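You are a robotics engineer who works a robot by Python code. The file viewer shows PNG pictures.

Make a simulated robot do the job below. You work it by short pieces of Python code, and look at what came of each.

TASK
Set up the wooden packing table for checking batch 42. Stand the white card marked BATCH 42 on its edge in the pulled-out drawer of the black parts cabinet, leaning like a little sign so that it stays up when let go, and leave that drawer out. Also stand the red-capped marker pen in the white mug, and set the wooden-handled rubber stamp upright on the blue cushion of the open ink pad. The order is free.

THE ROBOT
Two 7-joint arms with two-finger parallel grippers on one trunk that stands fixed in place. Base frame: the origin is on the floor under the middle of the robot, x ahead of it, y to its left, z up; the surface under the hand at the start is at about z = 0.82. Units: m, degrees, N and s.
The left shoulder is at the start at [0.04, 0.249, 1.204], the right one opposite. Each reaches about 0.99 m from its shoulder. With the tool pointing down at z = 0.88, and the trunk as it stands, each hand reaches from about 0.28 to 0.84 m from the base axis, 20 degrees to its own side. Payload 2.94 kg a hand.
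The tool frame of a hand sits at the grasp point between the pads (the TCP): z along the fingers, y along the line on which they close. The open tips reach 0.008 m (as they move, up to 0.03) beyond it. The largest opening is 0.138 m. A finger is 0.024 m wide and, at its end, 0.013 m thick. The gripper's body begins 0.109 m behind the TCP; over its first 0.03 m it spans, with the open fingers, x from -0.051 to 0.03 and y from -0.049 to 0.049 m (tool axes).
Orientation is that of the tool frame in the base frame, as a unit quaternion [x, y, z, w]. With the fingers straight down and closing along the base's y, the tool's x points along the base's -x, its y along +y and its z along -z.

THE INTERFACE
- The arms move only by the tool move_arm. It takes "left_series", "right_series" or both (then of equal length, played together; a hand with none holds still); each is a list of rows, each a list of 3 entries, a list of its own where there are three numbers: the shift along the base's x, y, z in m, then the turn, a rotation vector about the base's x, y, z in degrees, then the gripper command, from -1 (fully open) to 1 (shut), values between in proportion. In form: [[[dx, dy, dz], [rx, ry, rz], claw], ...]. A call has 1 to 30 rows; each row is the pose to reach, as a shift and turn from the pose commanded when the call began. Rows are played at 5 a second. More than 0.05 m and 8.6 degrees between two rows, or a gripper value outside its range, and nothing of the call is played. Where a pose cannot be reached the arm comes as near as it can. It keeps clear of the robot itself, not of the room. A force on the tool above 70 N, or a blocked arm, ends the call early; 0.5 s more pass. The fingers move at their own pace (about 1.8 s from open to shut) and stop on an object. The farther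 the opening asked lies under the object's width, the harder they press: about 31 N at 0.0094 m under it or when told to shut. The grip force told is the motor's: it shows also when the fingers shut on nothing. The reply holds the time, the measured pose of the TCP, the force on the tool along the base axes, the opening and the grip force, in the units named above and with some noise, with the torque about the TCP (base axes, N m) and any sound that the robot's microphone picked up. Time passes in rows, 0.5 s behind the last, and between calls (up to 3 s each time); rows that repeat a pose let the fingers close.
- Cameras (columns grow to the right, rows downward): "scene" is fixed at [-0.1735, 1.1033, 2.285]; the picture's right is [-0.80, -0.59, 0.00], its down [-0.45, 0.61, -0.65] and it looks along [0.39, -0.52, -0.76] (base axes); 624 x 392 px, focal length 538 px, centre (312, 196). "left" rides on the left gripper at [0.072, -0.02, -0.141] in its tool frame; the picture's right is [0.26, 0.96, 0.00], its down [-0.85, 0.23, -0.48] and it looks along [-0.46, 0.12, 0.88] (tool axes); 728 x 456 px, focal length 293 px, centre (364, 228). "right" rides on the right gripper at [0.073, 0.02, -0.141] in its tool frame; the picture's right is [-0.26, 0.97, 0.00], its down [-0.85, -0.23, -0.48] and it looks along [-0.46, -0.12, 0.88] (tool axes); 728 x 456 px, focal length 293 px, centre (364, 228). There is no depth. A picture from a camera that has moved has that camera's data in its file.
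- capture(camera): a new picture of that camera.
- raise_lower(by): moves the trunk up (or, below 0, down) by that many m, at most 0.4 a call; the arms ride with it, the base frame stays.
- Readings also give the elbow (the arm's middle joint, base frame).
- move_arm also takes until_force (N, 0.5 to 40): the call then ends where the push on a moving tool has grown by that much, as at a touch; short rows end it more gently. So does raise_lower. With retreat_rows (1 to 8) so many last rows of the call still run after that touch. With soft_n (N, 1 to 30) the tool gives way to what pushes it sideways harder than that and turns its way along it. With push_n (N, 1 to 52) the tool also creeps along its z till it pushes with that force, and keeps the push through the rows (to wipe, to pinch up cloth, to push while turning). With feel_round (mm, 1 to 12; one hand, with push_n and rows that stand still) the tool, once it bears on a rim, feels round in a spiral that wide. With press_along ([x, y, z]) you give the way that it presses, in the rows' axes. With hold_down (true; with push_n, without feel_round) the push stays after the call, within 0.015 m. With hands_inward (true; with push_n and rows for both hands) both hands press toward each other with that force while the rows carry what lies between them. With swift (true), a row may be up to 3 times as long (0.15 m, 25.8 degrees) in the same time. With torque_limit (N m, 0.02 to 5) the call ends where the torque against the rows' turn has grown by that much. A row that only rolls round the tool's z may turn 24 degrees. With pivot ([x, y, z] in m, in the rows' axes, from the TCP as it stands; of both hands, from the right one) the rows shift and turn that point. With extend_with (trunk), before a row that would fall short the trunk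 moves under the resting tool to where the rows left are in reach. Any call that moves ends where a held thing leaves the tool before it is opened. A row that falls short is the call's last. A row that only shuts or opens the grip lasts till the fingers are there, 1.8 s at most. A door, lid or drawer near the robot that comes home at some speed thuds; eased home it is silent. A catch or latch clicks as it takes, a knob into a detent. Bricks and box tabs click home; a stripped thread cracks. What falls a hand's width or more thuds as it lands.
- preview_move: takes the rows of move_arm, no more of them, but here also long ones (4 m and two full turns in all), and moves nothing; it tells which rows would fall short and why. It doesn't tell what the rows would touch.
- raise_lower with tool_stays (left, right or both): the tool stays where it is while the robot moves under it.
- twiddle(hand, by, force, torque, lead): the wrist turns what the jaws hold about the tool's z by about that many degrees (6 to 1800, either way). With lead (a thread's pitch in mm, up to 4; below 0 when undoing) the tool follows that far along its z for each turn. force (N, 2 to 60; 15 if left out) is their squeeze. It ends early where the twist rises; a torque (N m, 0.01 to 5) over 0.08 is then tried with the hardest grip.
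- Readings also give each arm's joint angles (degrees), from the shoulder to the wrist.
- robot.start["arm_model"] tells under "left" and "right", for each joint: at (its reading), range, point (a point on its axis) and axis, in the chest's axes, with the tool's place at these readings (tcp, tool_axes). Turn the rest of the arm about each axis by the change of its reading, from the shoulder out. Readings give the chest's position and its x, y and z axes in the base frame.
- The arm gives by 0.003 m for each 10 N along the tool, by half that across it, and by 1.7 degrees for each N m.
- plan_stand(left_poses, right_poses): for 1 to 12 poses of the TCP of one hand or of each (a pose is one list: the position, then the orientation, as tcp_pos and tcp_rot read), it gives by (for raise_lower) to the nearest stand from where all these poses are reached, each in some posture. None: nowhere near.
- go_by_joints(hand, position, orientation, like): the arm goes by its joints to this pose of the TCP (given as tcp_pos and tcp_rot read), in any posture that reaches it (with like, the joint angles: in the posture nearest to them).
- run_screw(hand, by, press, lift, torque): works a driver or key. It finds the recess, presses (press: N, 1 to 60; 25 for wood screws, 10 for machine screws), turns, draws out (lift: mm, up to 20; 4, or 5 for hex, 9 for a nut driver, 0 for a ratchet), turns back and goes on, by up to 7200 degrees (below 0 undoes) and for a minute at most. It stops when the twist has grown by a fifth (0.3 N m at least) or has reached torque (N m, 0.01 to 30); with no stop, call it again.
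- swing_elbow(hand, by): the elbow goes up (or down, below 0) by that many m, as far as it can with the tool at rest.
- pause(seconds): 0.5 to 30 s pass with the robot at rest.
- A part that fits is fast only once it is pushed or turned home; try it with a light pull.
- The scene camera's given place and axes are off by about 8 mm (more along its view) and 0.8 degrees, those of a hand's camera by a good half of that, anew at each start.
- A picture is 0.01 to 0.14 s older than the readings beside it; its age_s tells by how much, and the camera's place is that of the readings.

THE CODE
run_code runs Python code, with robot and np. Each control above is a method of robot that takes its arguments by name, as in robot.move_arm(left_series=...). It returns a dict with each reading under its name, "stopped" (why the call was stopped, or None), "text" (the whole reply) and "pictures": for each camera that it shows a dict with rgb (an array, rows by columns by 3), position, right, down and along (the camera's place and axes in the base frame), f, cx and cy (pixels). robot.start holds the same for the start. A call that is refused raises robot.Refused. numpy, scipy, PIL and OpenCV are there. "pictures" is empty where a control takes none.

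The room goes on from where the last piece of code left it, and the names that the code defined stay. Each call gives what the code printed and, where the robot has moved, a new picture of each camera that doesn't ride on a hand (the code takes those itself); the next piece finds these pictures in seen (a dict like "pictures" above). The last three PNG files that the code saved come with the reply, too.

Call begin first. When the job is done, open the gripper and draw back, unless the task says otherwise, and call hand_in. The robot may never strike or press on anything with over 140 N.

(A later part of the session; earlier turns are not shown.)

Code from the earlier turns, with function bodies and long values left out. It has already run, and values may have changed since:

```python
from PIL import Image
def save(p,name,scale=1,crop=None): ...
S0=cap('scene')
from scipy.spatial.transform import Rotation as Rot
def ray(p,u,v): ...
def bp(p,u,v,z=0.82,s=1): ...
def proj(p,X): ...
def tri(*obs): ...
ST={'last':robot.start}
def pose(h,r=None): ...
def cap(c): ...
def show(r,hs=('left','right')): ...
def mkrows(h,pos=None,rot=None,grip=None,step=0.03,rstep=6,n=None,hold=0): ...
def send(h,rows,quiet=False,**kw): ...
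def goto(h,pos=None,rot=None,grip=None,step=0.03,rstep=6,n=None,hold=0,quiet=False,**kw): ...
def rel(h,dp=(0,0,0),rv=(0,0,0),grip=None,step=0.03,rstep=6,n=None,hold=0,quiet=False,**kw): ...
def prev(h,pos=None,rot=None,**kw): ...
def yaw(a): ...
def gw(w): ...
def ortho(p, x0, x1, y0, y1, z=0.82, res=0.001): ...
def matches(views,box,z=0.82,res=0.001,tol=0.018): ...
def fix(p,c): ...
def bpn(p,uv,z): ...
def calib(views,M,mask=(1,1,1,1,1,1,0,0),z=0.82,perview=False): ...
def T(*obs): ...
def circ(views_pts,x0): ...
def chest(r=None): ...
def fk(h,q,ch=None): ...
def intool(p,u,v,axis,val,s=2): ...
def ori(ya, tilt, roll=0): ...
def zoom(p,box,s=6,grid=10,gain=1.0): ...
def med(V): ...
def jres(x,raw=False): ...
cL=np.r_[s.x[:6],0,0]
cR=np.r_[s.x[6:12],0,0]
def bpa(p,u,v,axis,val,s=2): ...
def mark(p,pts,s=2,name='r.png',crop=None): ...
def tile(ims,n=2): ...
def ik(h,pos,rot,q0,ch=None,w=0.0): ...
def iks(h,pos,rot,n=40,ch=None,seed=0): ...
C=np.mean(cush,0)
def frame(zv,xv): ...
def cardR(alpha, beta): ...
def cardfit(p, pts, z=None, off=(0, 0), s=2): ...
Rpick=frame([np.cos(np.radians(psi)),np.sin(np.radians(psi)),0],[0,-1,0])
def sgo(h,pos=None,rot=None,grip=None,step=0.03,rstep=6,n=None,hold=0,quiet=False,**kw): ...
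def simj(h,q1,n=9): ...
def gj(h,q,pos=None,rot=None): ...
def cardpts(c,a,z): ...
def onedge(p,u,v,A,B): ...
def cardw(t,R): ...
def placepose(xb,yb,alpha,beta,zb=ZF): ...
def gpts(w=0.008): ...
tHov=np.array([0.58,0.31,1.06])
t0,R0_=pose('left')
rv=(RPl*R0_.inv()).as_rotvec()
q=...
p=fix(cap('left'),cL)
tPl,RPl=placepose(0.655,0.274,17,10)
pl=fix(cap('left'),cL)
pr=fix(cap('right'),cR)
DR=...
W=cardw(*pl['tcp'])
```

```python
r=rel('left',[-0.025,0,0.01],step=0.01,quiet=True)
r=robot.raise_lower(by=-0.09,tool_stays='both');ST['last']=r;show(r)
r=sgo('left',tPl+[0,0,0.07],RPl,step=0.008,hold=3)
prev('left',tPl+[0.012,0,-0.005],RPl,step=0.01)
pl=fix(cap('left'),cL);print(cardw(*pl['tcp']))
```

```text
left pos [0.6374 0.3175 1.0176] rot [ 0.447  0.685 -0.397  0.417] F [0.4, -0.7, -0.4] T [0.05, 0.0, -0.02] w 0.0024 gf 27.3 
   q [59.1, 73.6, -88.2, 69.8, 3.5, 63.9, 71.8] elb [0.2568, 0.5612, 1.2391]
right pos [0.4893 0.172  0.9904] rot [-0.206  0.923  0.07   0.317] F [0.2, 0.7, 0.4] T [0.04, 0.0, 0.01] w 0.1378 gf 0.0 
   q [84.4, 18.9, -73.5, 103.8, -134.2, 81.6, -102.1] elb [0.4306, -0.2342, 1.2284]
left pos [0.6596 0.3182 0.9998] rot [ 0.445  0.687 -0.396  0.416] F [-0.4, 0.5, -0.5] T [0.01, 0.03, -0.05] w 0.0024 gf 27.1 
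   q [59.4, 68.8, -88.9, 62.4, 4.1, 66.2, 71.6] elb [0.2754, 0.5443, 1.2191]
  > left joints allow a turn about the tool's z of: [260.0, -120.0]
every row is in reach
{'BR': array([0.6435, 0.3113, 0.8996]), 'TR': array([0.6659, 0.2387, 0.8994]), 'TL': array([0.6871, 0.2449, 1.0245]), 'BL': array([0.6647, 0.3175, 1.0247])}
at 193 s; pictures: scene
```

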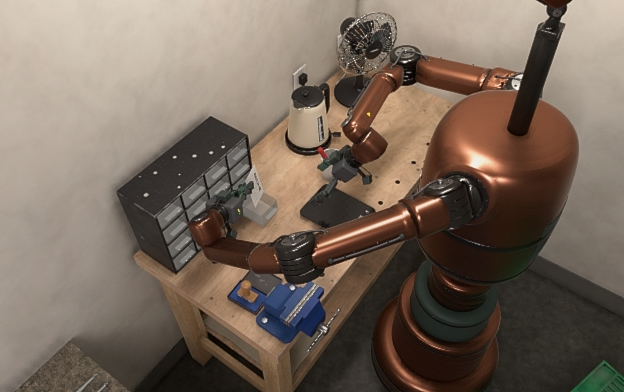

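```python
tPl,RPl=placepose(0.660,0.2738,17,10)
r=sgo('left',tPl+[0,0,0.012],RPl,step=0.003,hold=2,until_force=2.5)
pl=fix(cap('left'),cL);pr=fix(cap('right'),cR)
W=cardw(*pl['tcp']);print(W)
mark(pl,[],name='l.png');mark(pr,list(W.values())+DR,s=4,name='r.png',crop=(260,90,600,350))
```

```text
left pos [0.6643 0.3176 0.9441] rot [ 0.445  0.687 -0.396  0.417] F [-0.8, 0.4, 0.3] T [0.01, 0.01, -0.01] w 0.0024 gf 27.2 
   q [55.9, 62.3, -89.3, 53.8, 5.1, 68.6, 67.8] elb [0.284, 0.5244, 1.1795]
  > left joints allow a turn about the tool's z of: [260.0, -120.0]
{'BR': array([0.6484, 0.3106, 0.8439]), 'TR': array([0.6708, 0.238 , 0.8438]), 'TL': array([0.6918, 0.2443, 0.9689]), 'BL': array([0.6694, 0.3169, 0.969 ])}
at 198 s; pictures: scene, l.png, r.png
```

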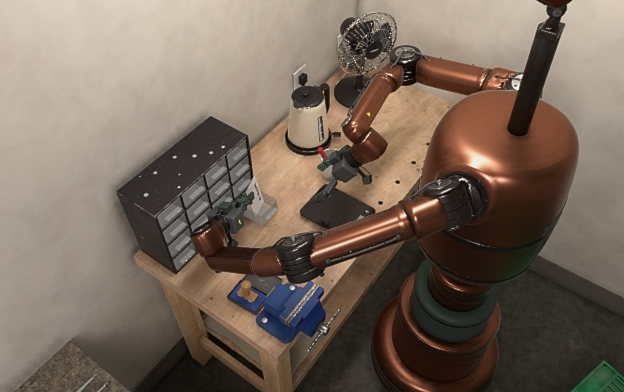

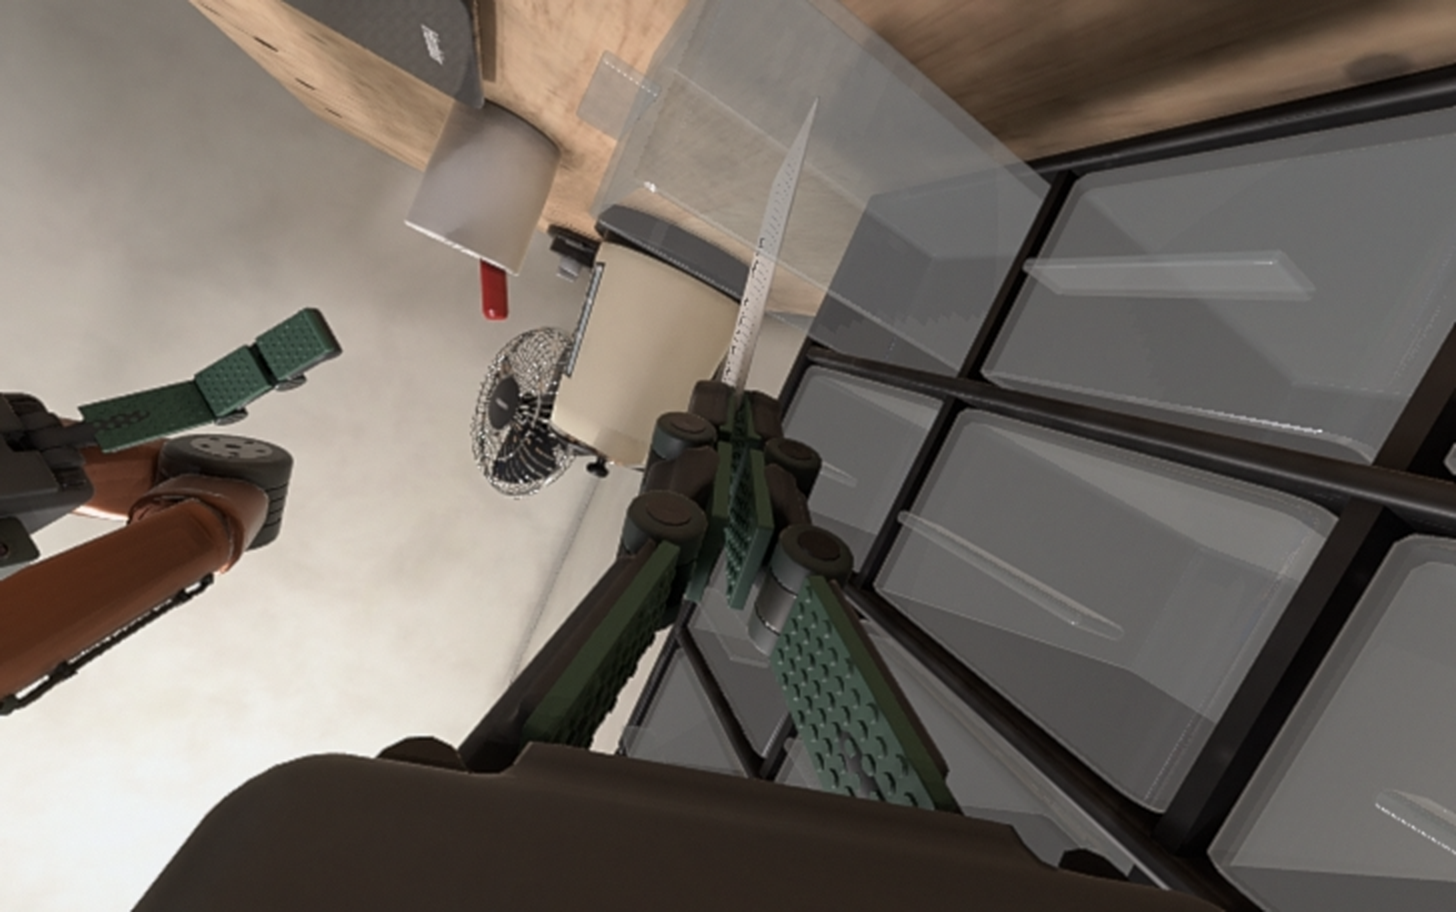

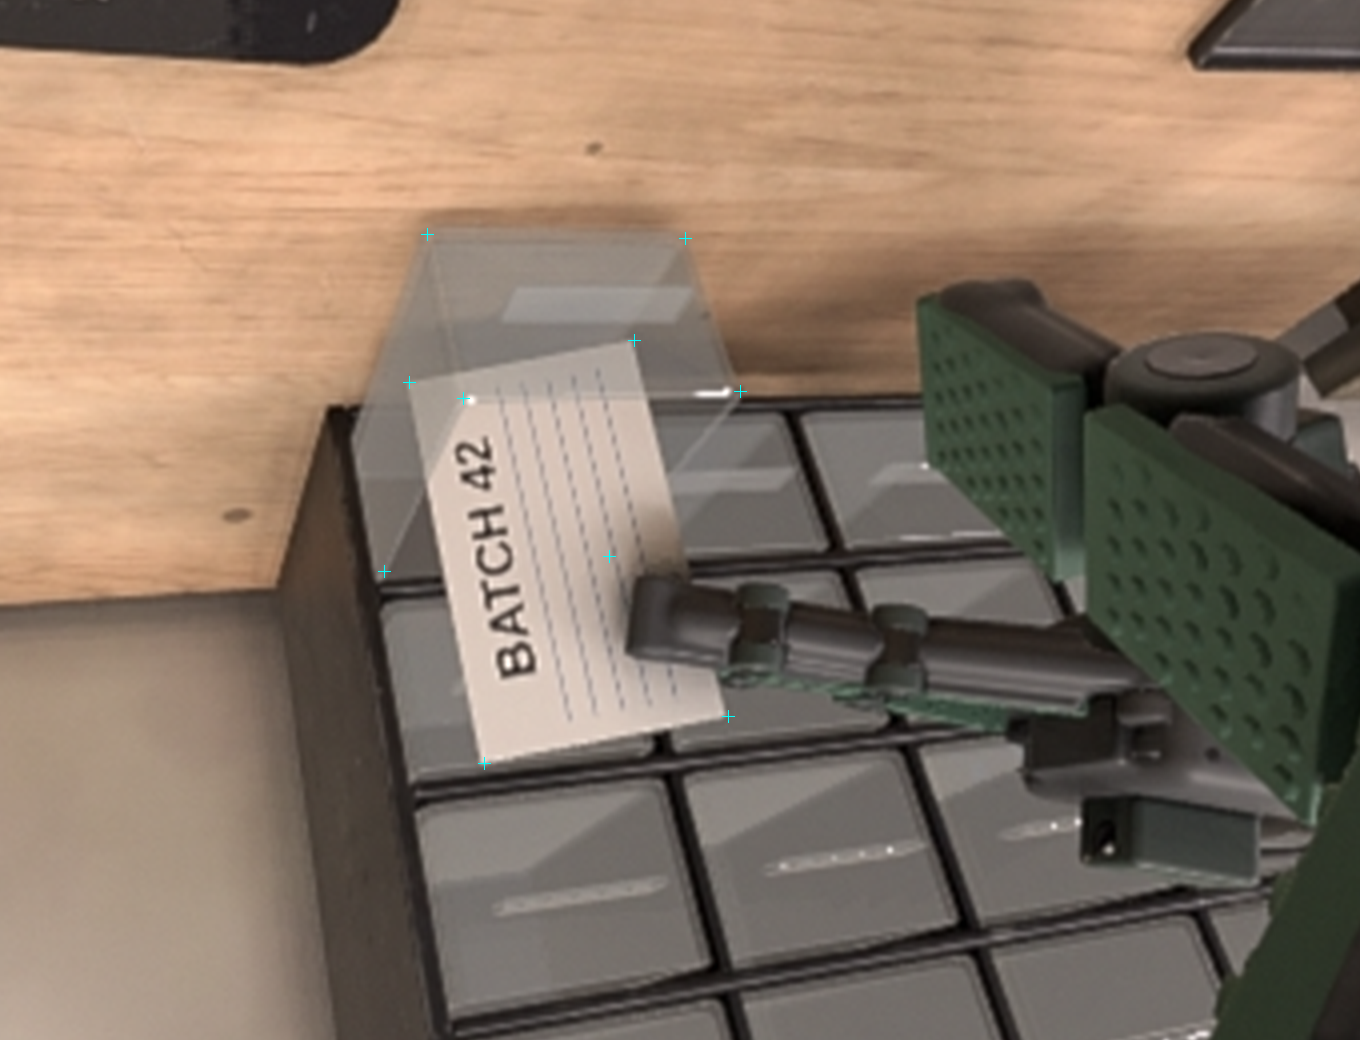

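```python
tPl,RPl=placepose(0.665,0.2738,17,10.5)
print((tPl+RPl.apply(gpts()))[:,0].reshape(-1,4).max(1))
r=sgo('left',tPl+[0,0,0.007],RPl,step=0.002,hold=1,until_force=2.5)
r=rel('left',[0,0,-0.012],step=0.0007,until_force=2)
pl=fix(cap('left'),cL);pr=fix(cap('right'),cR)
W=cardw(*pl['tcp']);print(W)
mark(pl,[],name='l.png');mark(pr,list(W.values())+DR,s=4,name='r.png',crop=(260,90,600,350))
```

```text
[0.6963 0.6944 0.697  0.7068 0.7004 0.694  0.6785]
left pos [0.67   0.3161 0.9388] rot [ 0.445  0.685 -0.402  0.413] F [-0.4, -0.4, -0.8] T [0.03, -0.01, 0.02] w 0.0024 gf 27.5 
   q [56.3, 59.8, -90.0, 49.6, 5.5, 71.1, 68.0] elb [0.2966, 0.5148, 1.1717]
  > left joints allow a turn about the tool's z of: [250.0, -120.0]
left pos [0.6696 0.3171 0.9299] rot [ 0.445  0.685 -0.402  0.413] F [-0.8, 0.0, 0.1] T [0.0, -0.01, -0.02] w 0.0024 gf 26.8 
   q [55.7, 59.0, -90.0, 48.3, 5.5, 71.5, 67.5] elb [0.2951, 0.5132, 1.1658]
STOPPED stopped in row 15 (left hand): the force on the tool changed by as much as was asked; the commanded pose now lies on the row's line, as far along as the tool got
  > left joints allow a turn about the tool's z of: [250.0, -120.0]
  > stopped in row 15 (left hand): the force on the tool changed by as much as was asked; the commanded pose now lies on the row's line, as far along as the tool got
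{'BR': array([0.6527, 0.3096, 0.8299]), 'TR': array([0.6744, 0.2368, 0.83  ]), 'TL': array([0.6966, 0.2437, 0.9549]), 'BL': array([0.6749, 0.3166, 0.9547])}
at 203 s; pictures: scene, l.png, r.png
```

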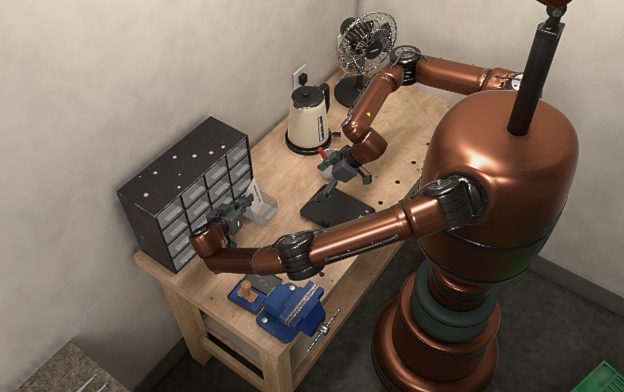

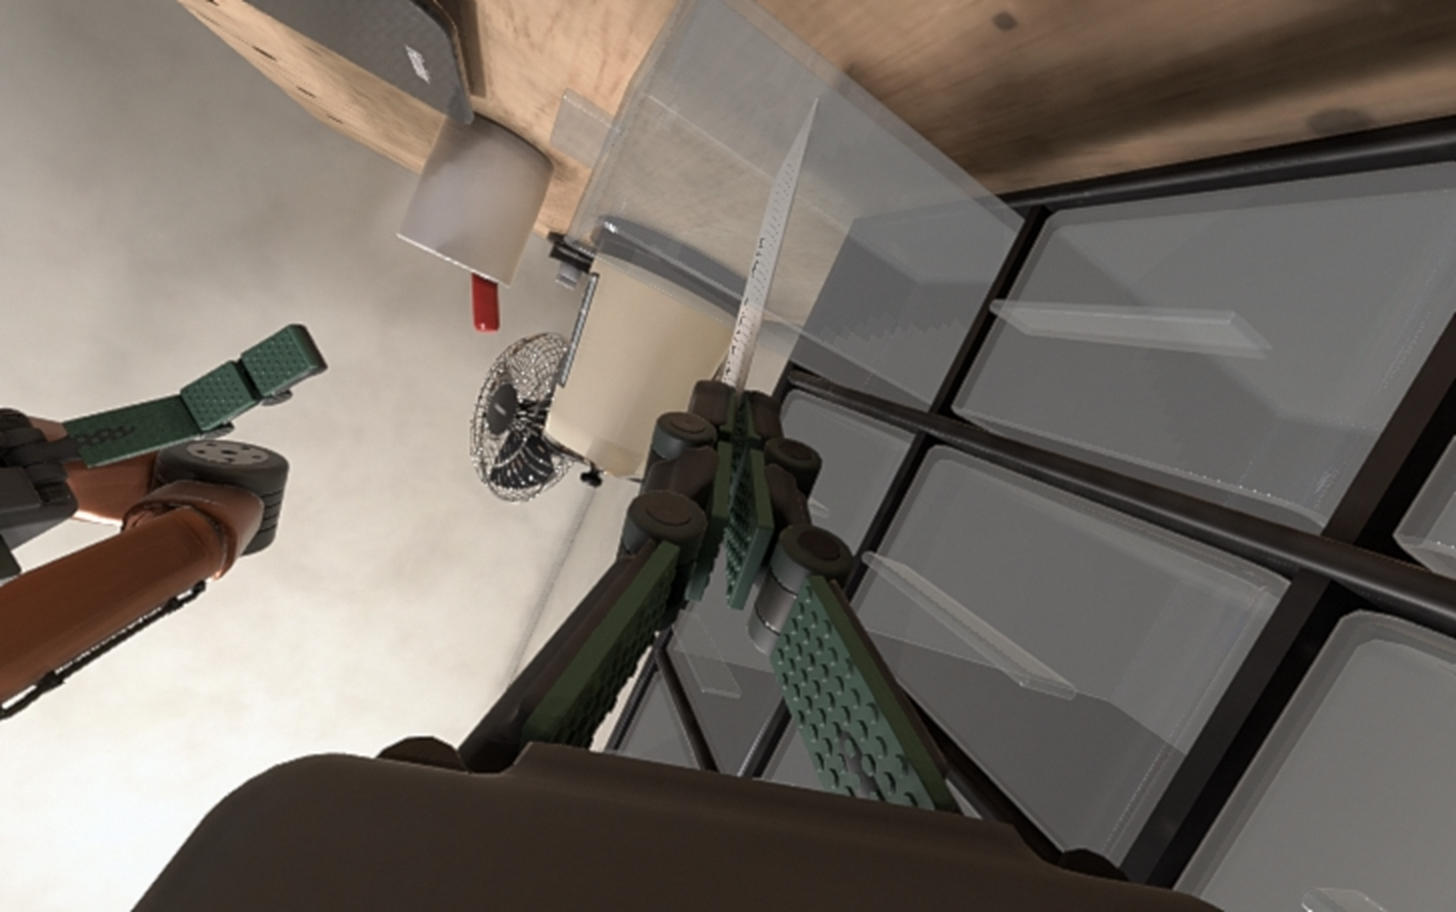

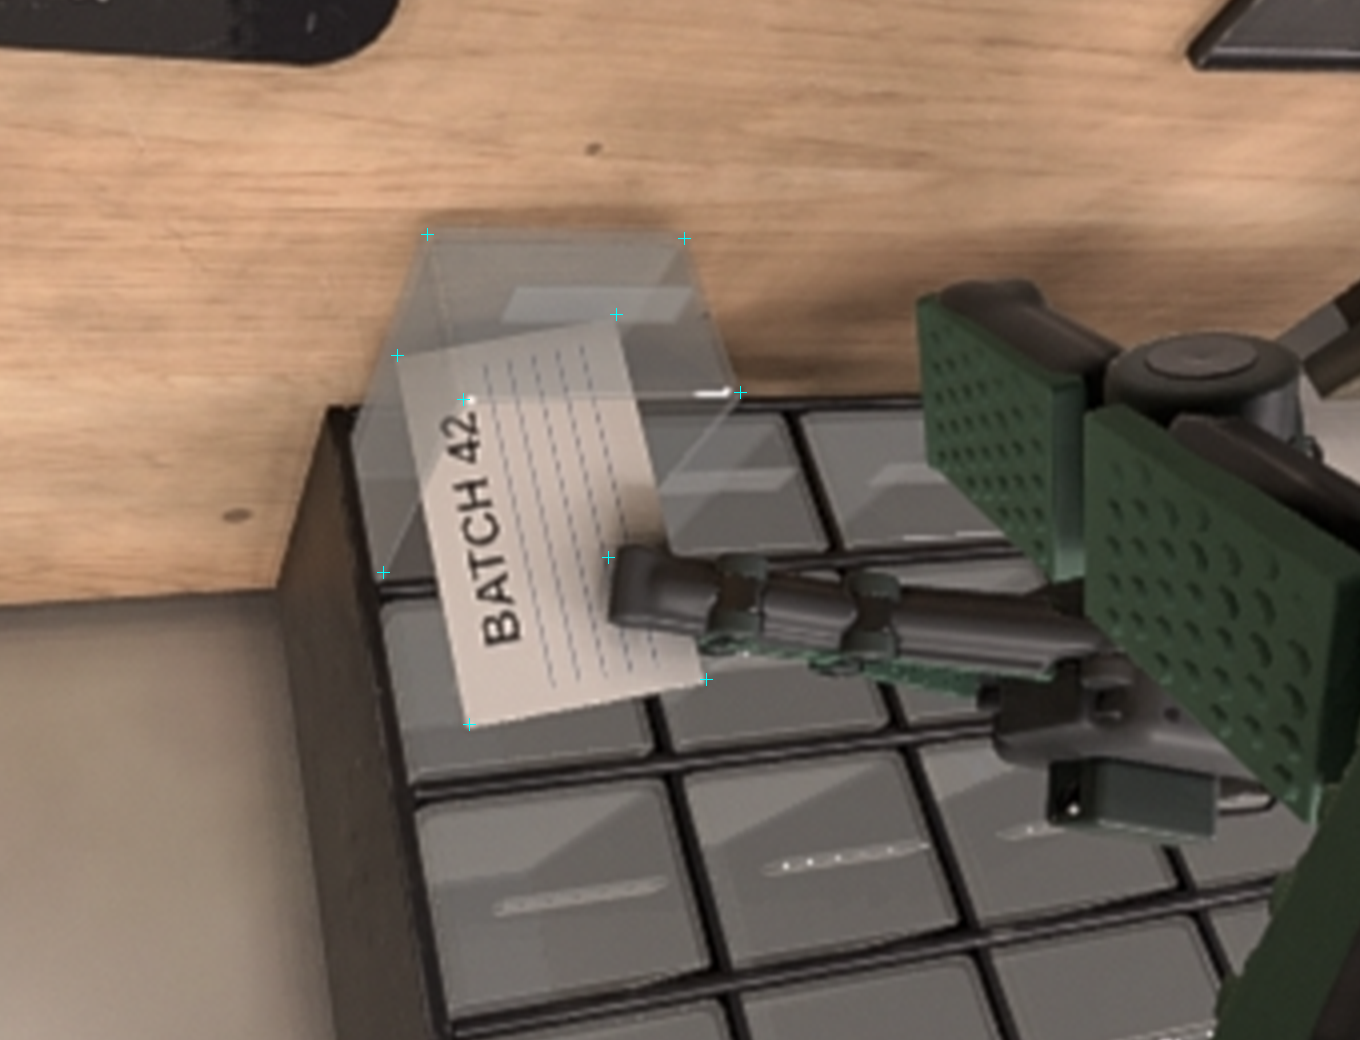

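```python
rows=[[[0,0,0],[0,0,0],gw(w)] for w in(0.002,0.005,0.008,0.011,0.014,0.014,0.014)]
r=send('left',rows)
pl=fix(cap('left'),cL);pr=fix(cap('right'),cR)
mark(pl,[],name='l.png',crop=(250,0,560,330),s=3);mark(pr,list(W.values())+DR,s=4,name='r.png',crop=(300,120,520,320))
```

```text
left pos [0.6705 0.3179 0.93  ] rot [ 0.444  0.686 -0.402  0.413] F [0.3, 0.0, -0.1] T [-0.01, 0.04, -0.02] w 0.0143 gf 0.0 
   q [55.7, 58.6, -90.1, 47.6, 5.6, 72.0, 67.6] elb [0.2982, 0.5112, 1.1655]
  > left joints allow a turn about the tool's z of: [250.0, -120.0]
at 205 s; pictures: scene, l.png, r.png
```

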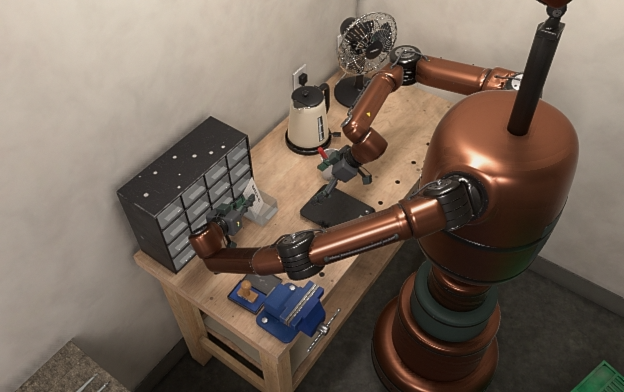

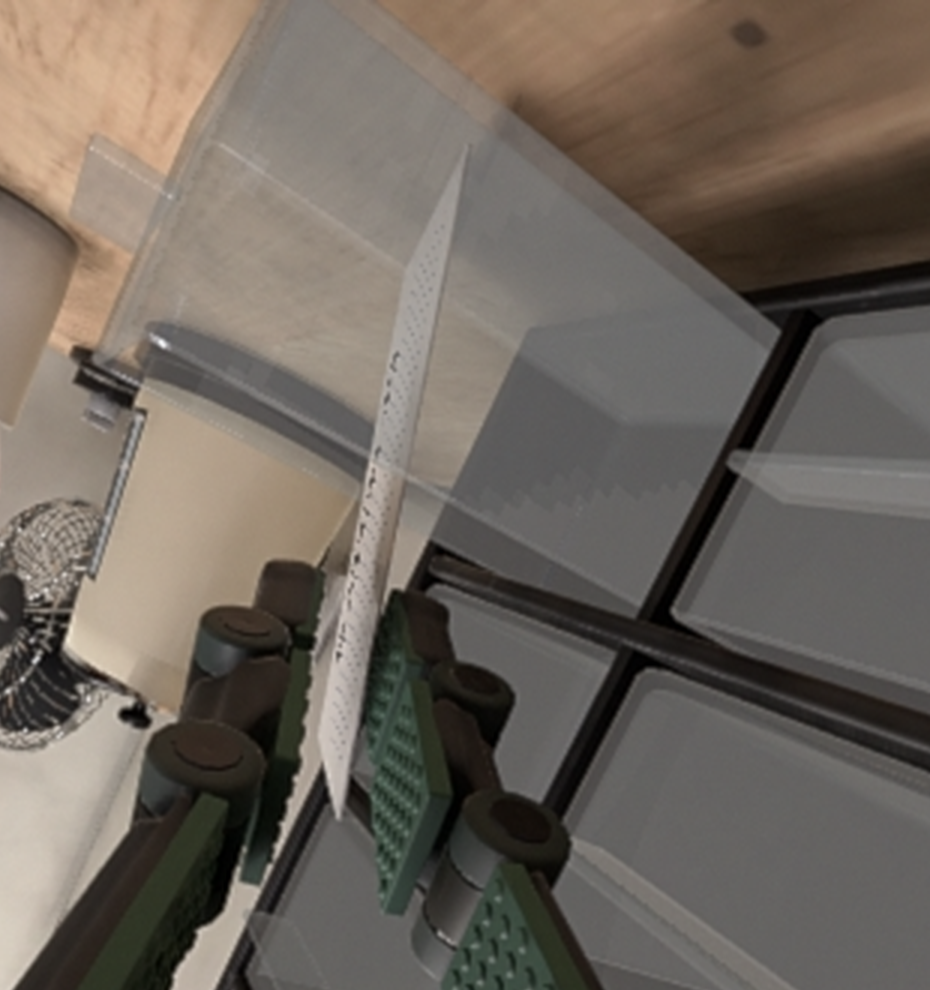

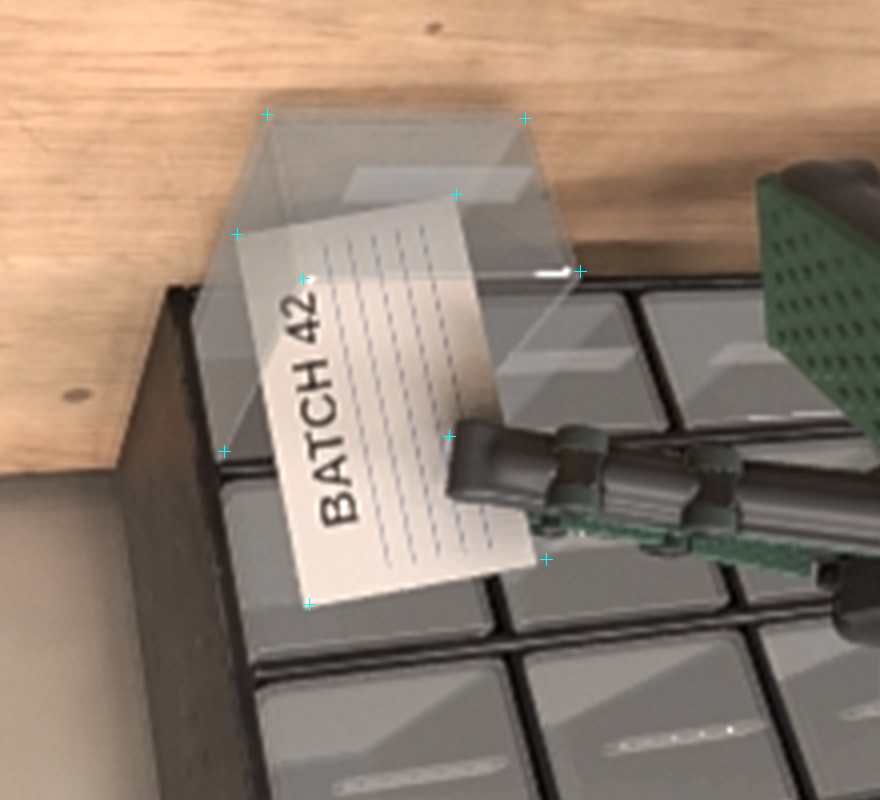

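```python
e_=np.array([-np.sin(np.radians(15)),np.cos(np.radians(15)),0])
r=rel('left',e_*0.042+[0,0,0.002],n=24,hold=3)
pl=fix(cap('left'),cL);pr=fix(cap('right'),cR)
mark(pl,[],name='l.png',crop=(250,0,560,330),s=3);mark(pr,list(W.values())+DR,s=4,name='r.png',crop=(300,120,520,320))
```

```text
left pos [0.6612 0.3575 0.9323] rot [ 0.444  0.686 -0.402  0.413] F [-1.0, 1.0, 0.2] T [-0.02, 0.01, -0.03] w 0.0143 gf 0.1 
   q [54.6, 59.2, -90.5, 42.2, 6.1, 78.1, 66.8] elb [0.2944, 0.5142, 1.159]
  > left joints allow a turn about the tool's z of: [250.0, -120.0]
at 210 s; pictures: scene, l.png, r.png
```

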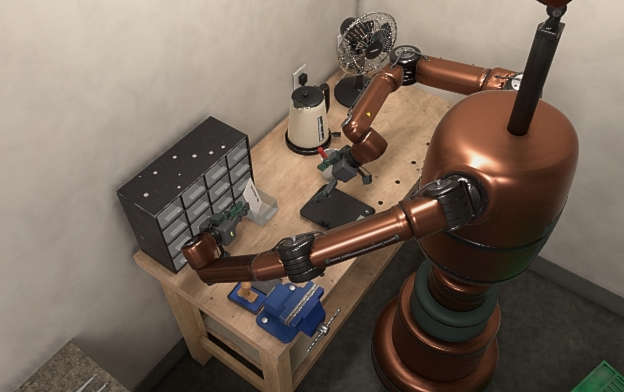

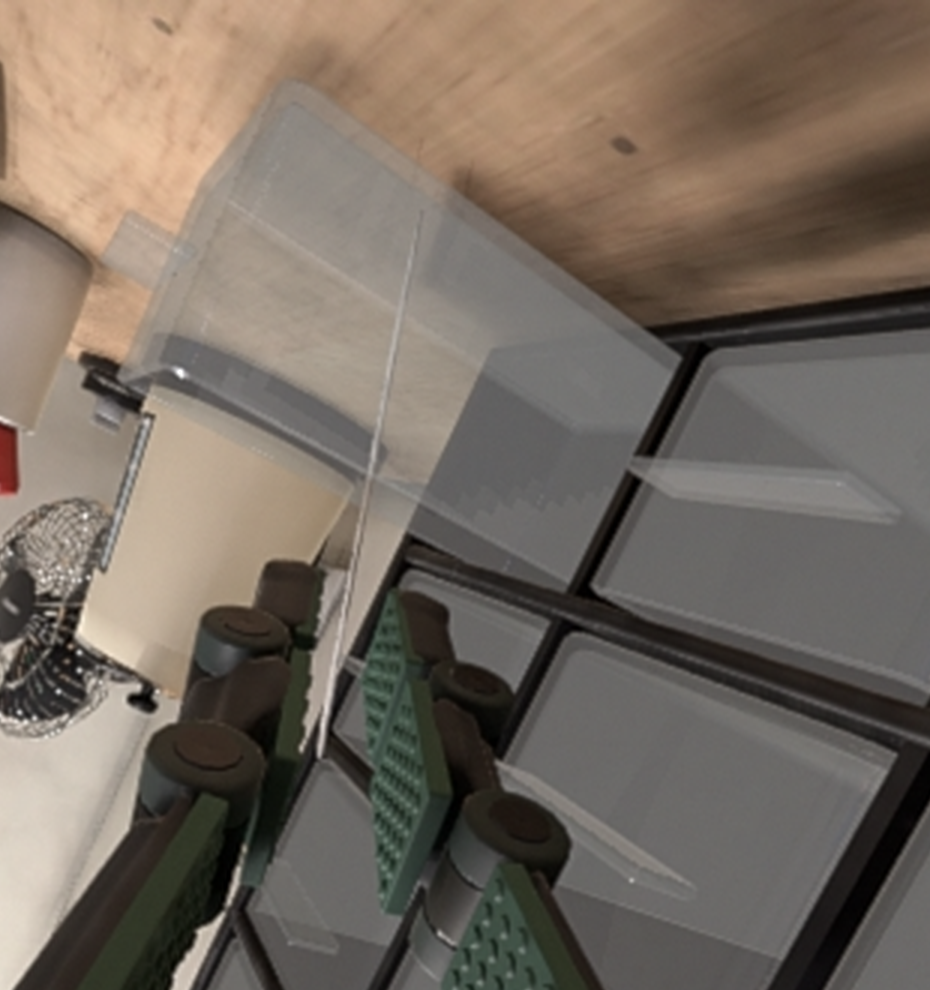

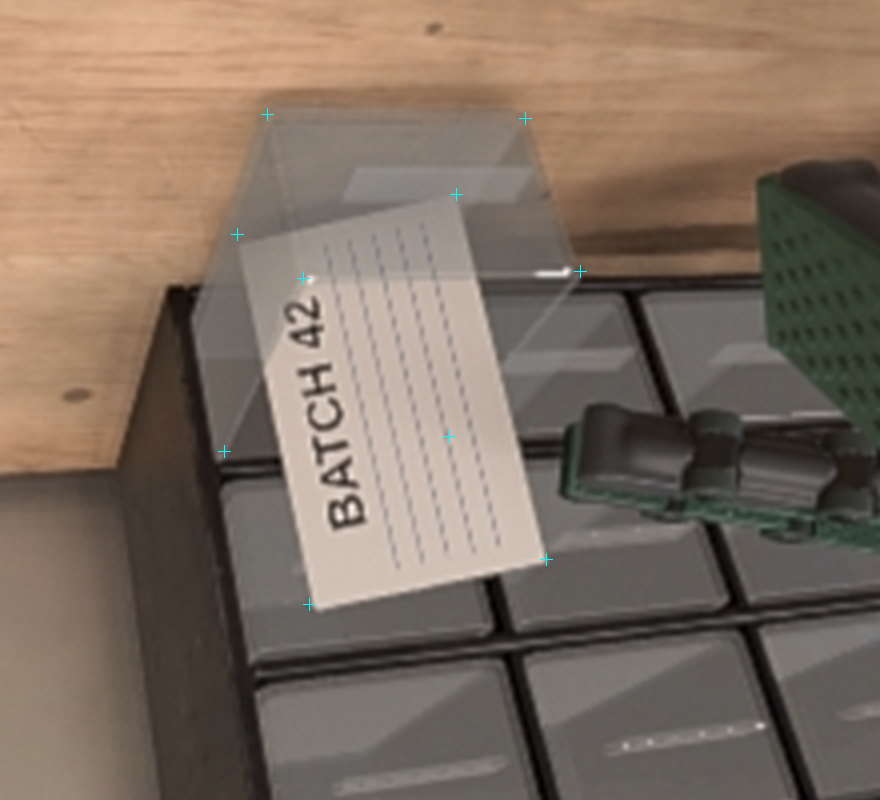

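```python
r=rel('left',[-0.025,0.015,0.03],step=0.008,quiet=True)
r=rel('left',[-0.08,0.0,0.07],step=0.02,hold=2)
pa=fix(cap('right'),cR)
r=robot.pause(seconds=20);ST['last']=r;print([l for l in r['text'].split('\n') if 'sound' in l])
pb=fix(cap('right'),cR);pl=fix(cap('left'),cL)
save(np.hstack([zoom(pa,(345,155,455,285),7,10),zoom(pb,(345,155,455,285),7,10)]),'z.png');mark(pl,[],name='l.png')
```

```text
left pos [0.5551 0.3703 1.0323] rot [ 0.444  0.687 -0.401  0.413] F [0.2, -0.3, 0.5] T [0.01, -0.01, -0.01] w 0.0143 gf 0.0 
   q [50.8, 86.4, -83.5, 81.2, 3.1, 66.0, 68.8] elb [0.1789, 0.5996, 1.2713]
  > left joints allow a turn about the tool's z of: [270.0, -110.0]
[]
at 234 s; pictures: scene, z.png, l.png
```

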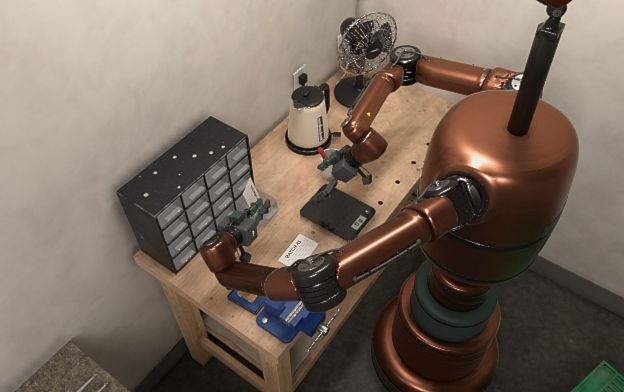

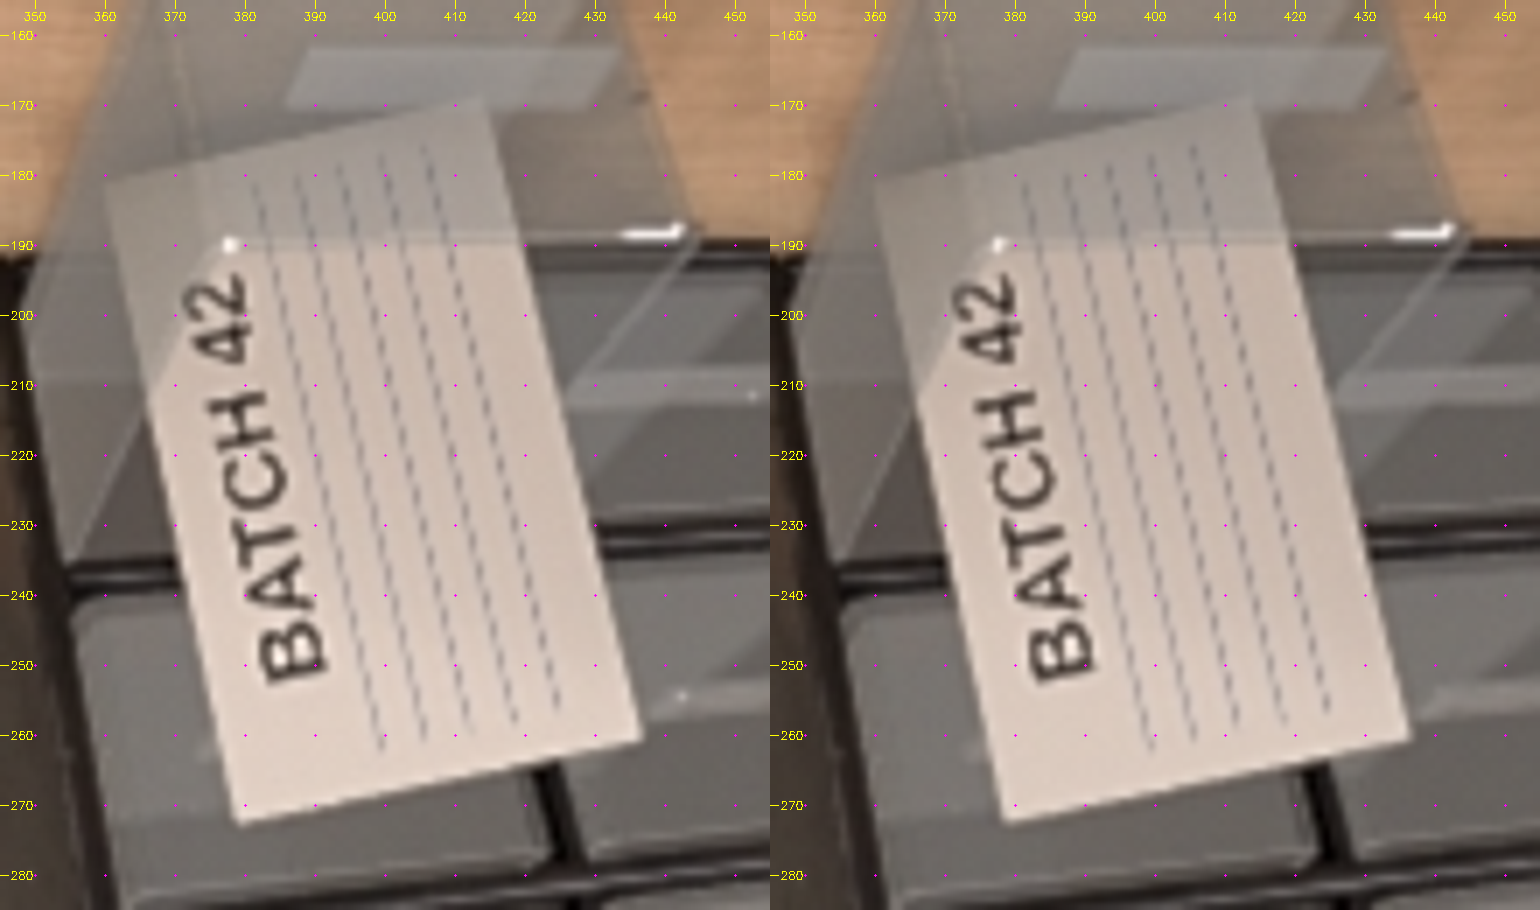

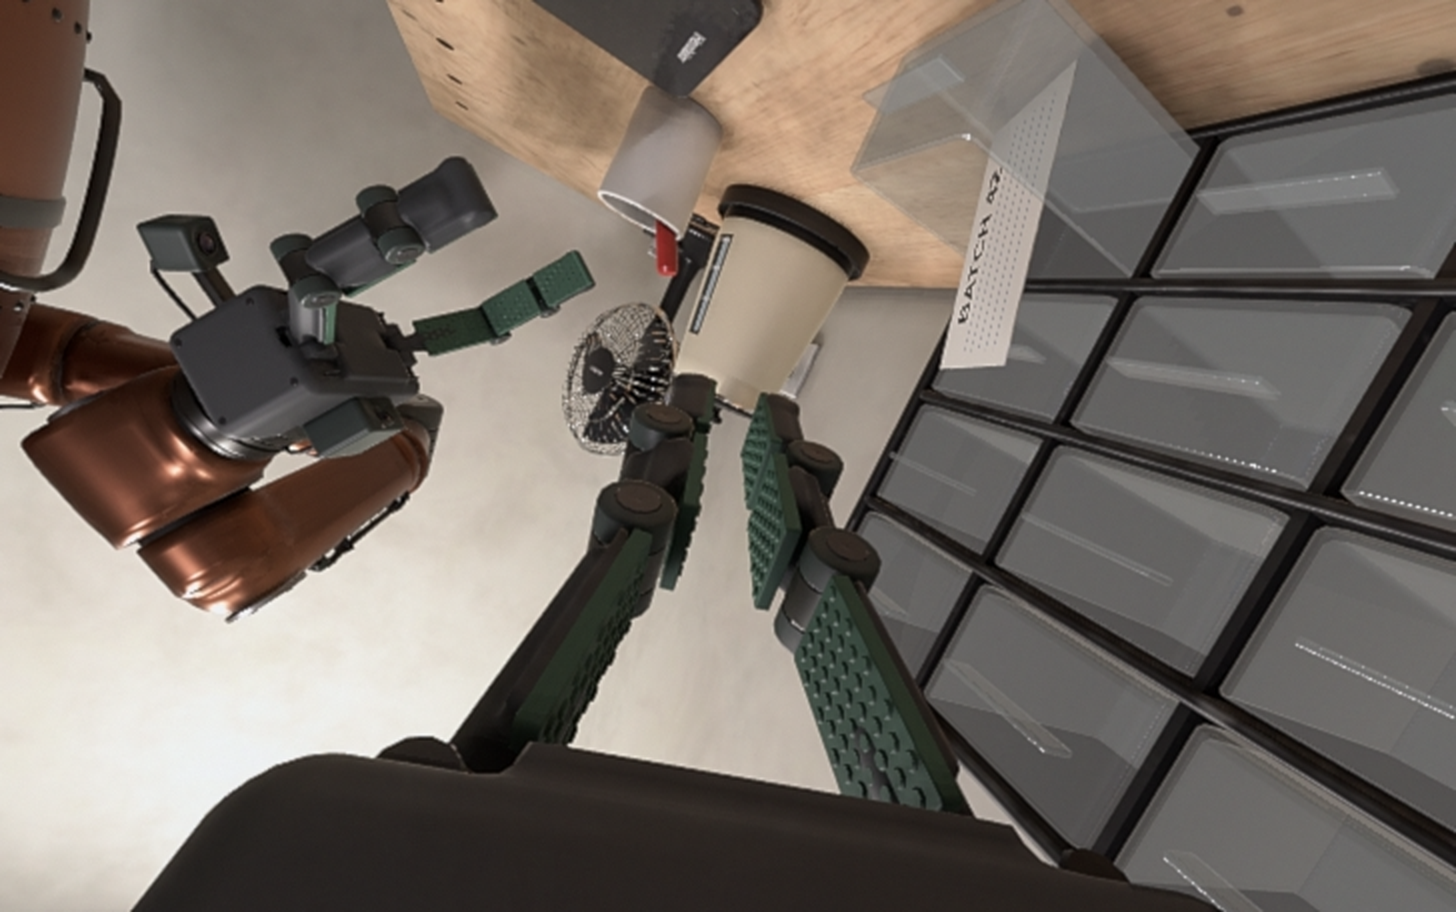

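```python
A=tri((pb,414,168.5),(pl,1076/2,59/2));B=tri((pb,436.7,260.7),(pl,1004/2,366/2));Cc=tri((pb,378.6,272.7),(pl,941/2,368/2));print(A,B,Cc)
n=np.cross(B[0]-A[0],Cc[0]-B[0]);n/=np.linalg.norm(n);print('lean',np.degrees(np.arcsin(abs(n[2]))))
r=sgo('left',[0.52,0.42,1.20],pose('left')[1],step=0.025,quiet=True)
r=sgo('right',[0.48,0.10,1.12],ori(10,15),quiet=True)
r=sgo('left',[0.50,0.45,1.22],pose('left')[1],grip=-1,n=8,hold=1)
pr=fix(cap('right'),cR);save(np.ascontiguousarray(np.asarray(pr['rgb'])[::-1,::-1]),'r.png',2)
S2=cap('scene');save(np.hstack([zoom(S0,(110,0,470,360),2,0),zoom(S2,(110,0,470,360),2,0)]),'z.png')
```

```text
(array([0.6492, 0.3075, 0.8324]), [0.0001, 0.0001]) (array([0.6798, 0.3193, 0.9547]), [0.0003, 0.0003]) (array([0.7079, 0.2487, 0.954 ]), [0.0, 0.0])
lean 15.008600287341116
left pos [0.4993 0.4514 1.2208] rot [ 0.443  0.685 -0.403  0.414] F [-0.2, -0.1, 0.3] T [-0.01, -0.03, -0.01] w 0.1375 gf 0.1 
   q [57.5, 104.1, -78.3, 82.1, 1.9, 81.9, 82.3] elb [0.1026, 0.6092, 1.3609]
  > left joints allow a turn about the tool's z of: [260.0, -90.0]
at 239 s; pictures: scene, r.png, z.png
```

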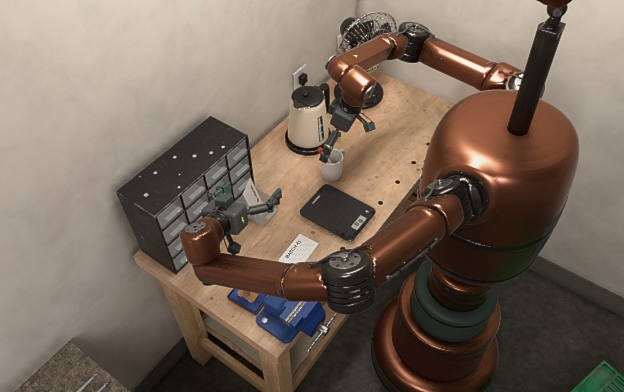

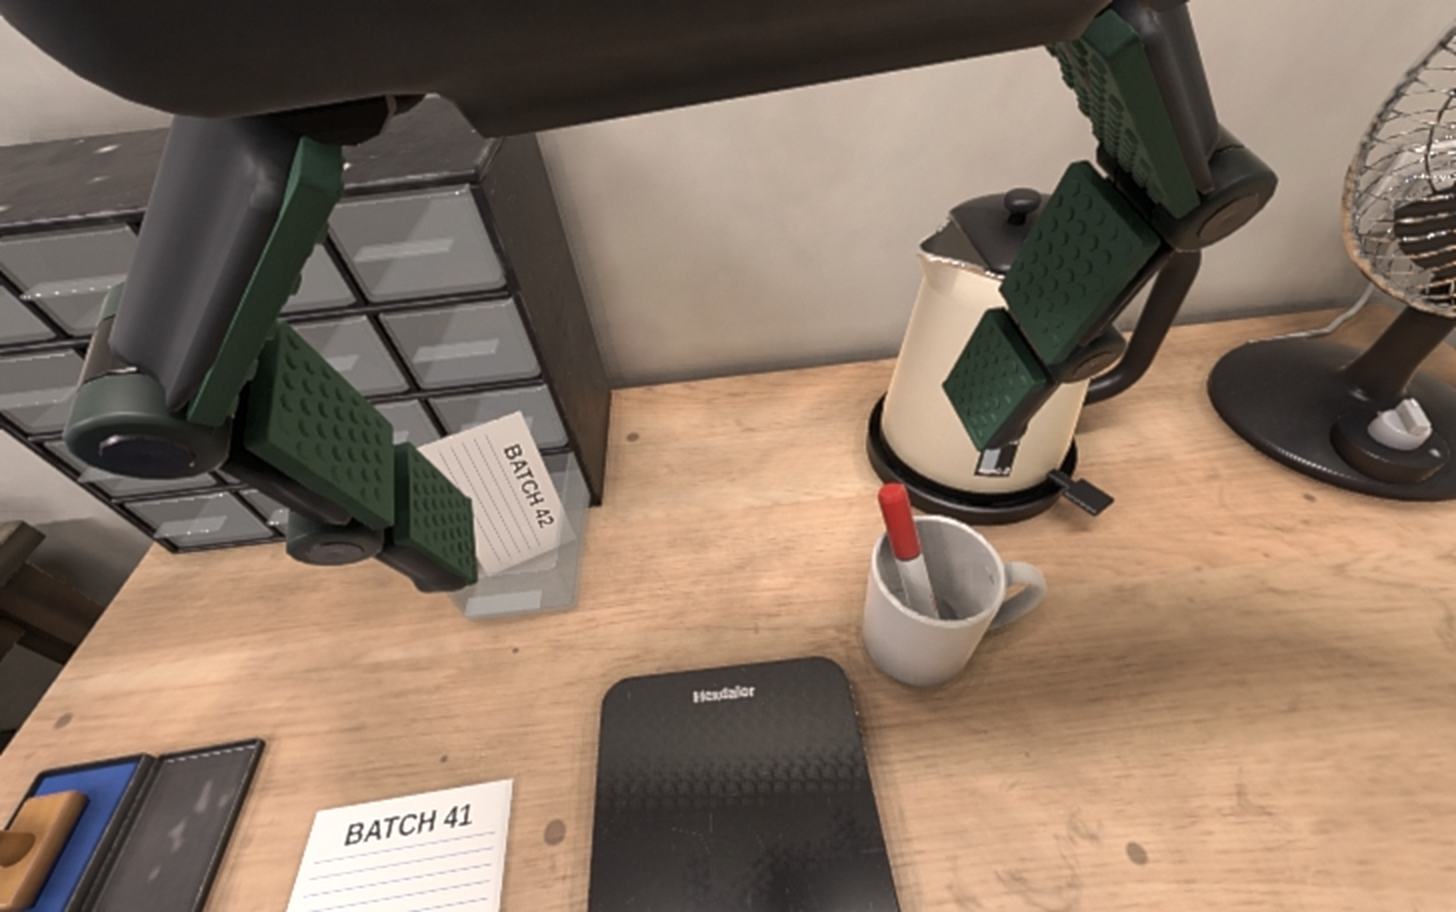

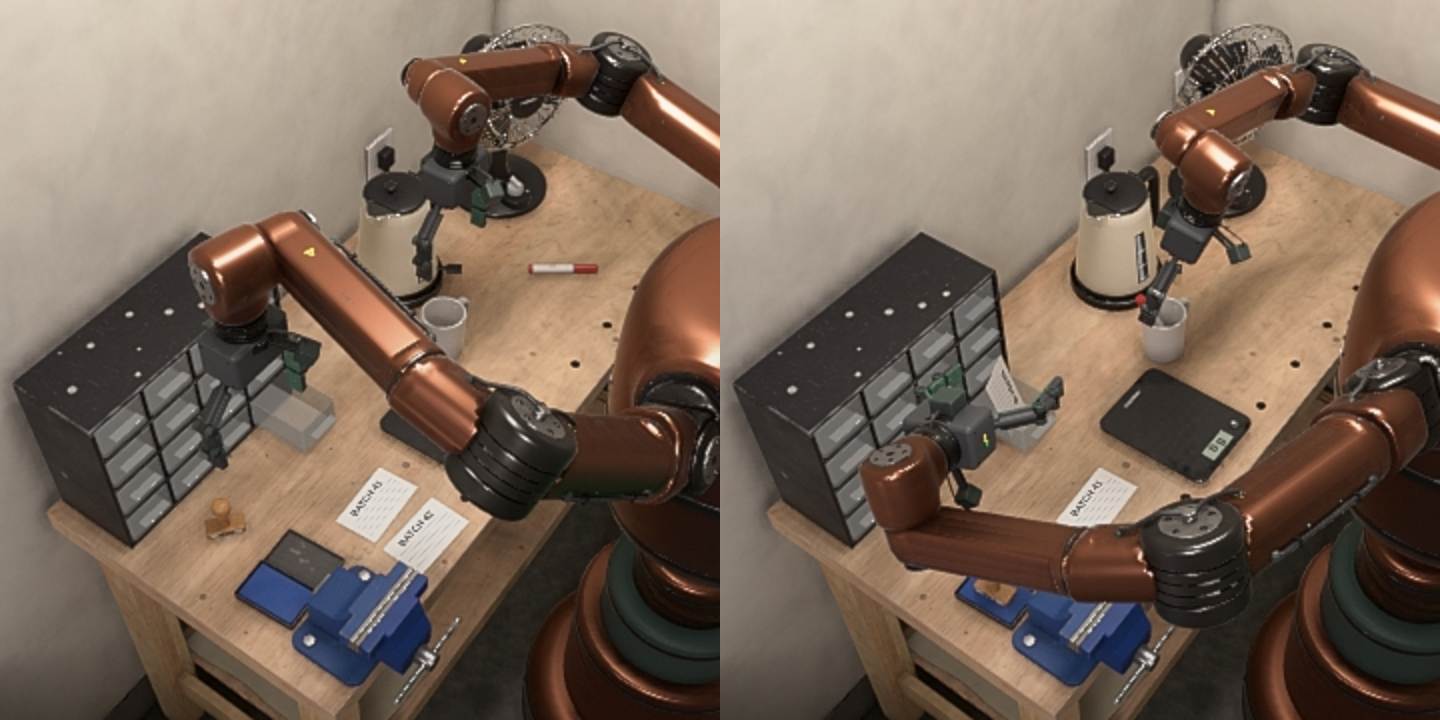

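```python
r=sgo('right',[0.46,0.13,1.12],ori(48,12),hold=2)
pr=fix(cap('right'),cR)
mark(pr,[[C[0]+0.001,C[1]-0.001,0.895]],name='r0.png');im=Image.open('r0.png').rotate(180);im.save('r0.png')
```

```text
right pos [0.4621 0.1286 1.1181] rot [-0.403  0.909  0.039  0.095] F [0.4, 1.1, -0.3] T [0.02, 0.01, 0.05] w 0.1378 gf 0.0 
   q [91.2, 23.6, -58.9, 91.3, -96.5, 94.6, -143.4] elb [0.4328, -0.2468, 1.2938]
  > right joints allow a turn about the tool's z of: [320.0, -20.0]
at 242 s; pictures: scene, r0.png
```

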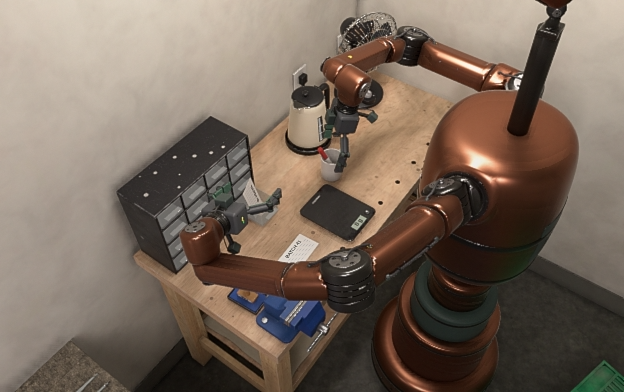

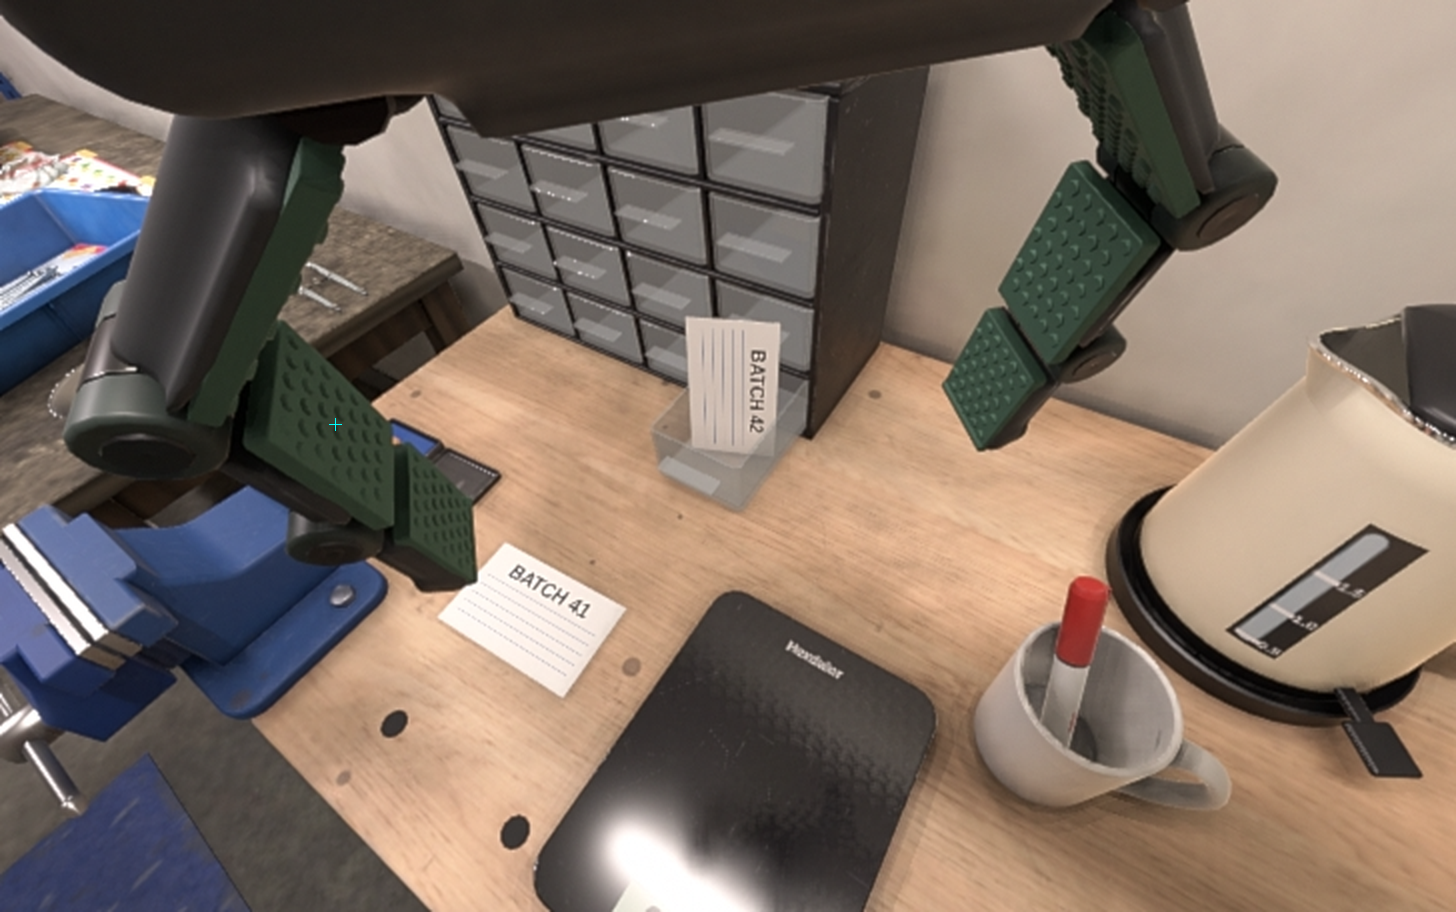

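```python
r=sgo('right',[0.47,0.10,1.14],ori(15,28),hold=2)
pr=fix(cap('right'),cR)
mark(pr,[[C[0]+0.001,C[1]-0.001,0.895]],name='r0.png');im=Image.open('r0.png').rotate(180);im.save('r0.png')
```

```text
right pos [0.468  0.0996 1.1405] rot [-0.125  0.962  0.033  0.239] F [0.6, -0.4, -0.3] T [0.0, 0.02, -0.01] w 0.1378 gf 0.0 
   q [93.5, 27.3, -58.9, 106.1, -110.2, 98.1, -101.1] elb [0.4307, -0.2691, 1.317]
  > right joints allow a turn about the tool's z of: [280.0, -70.0]
at 244 s; pictures: scene, r0.png
```

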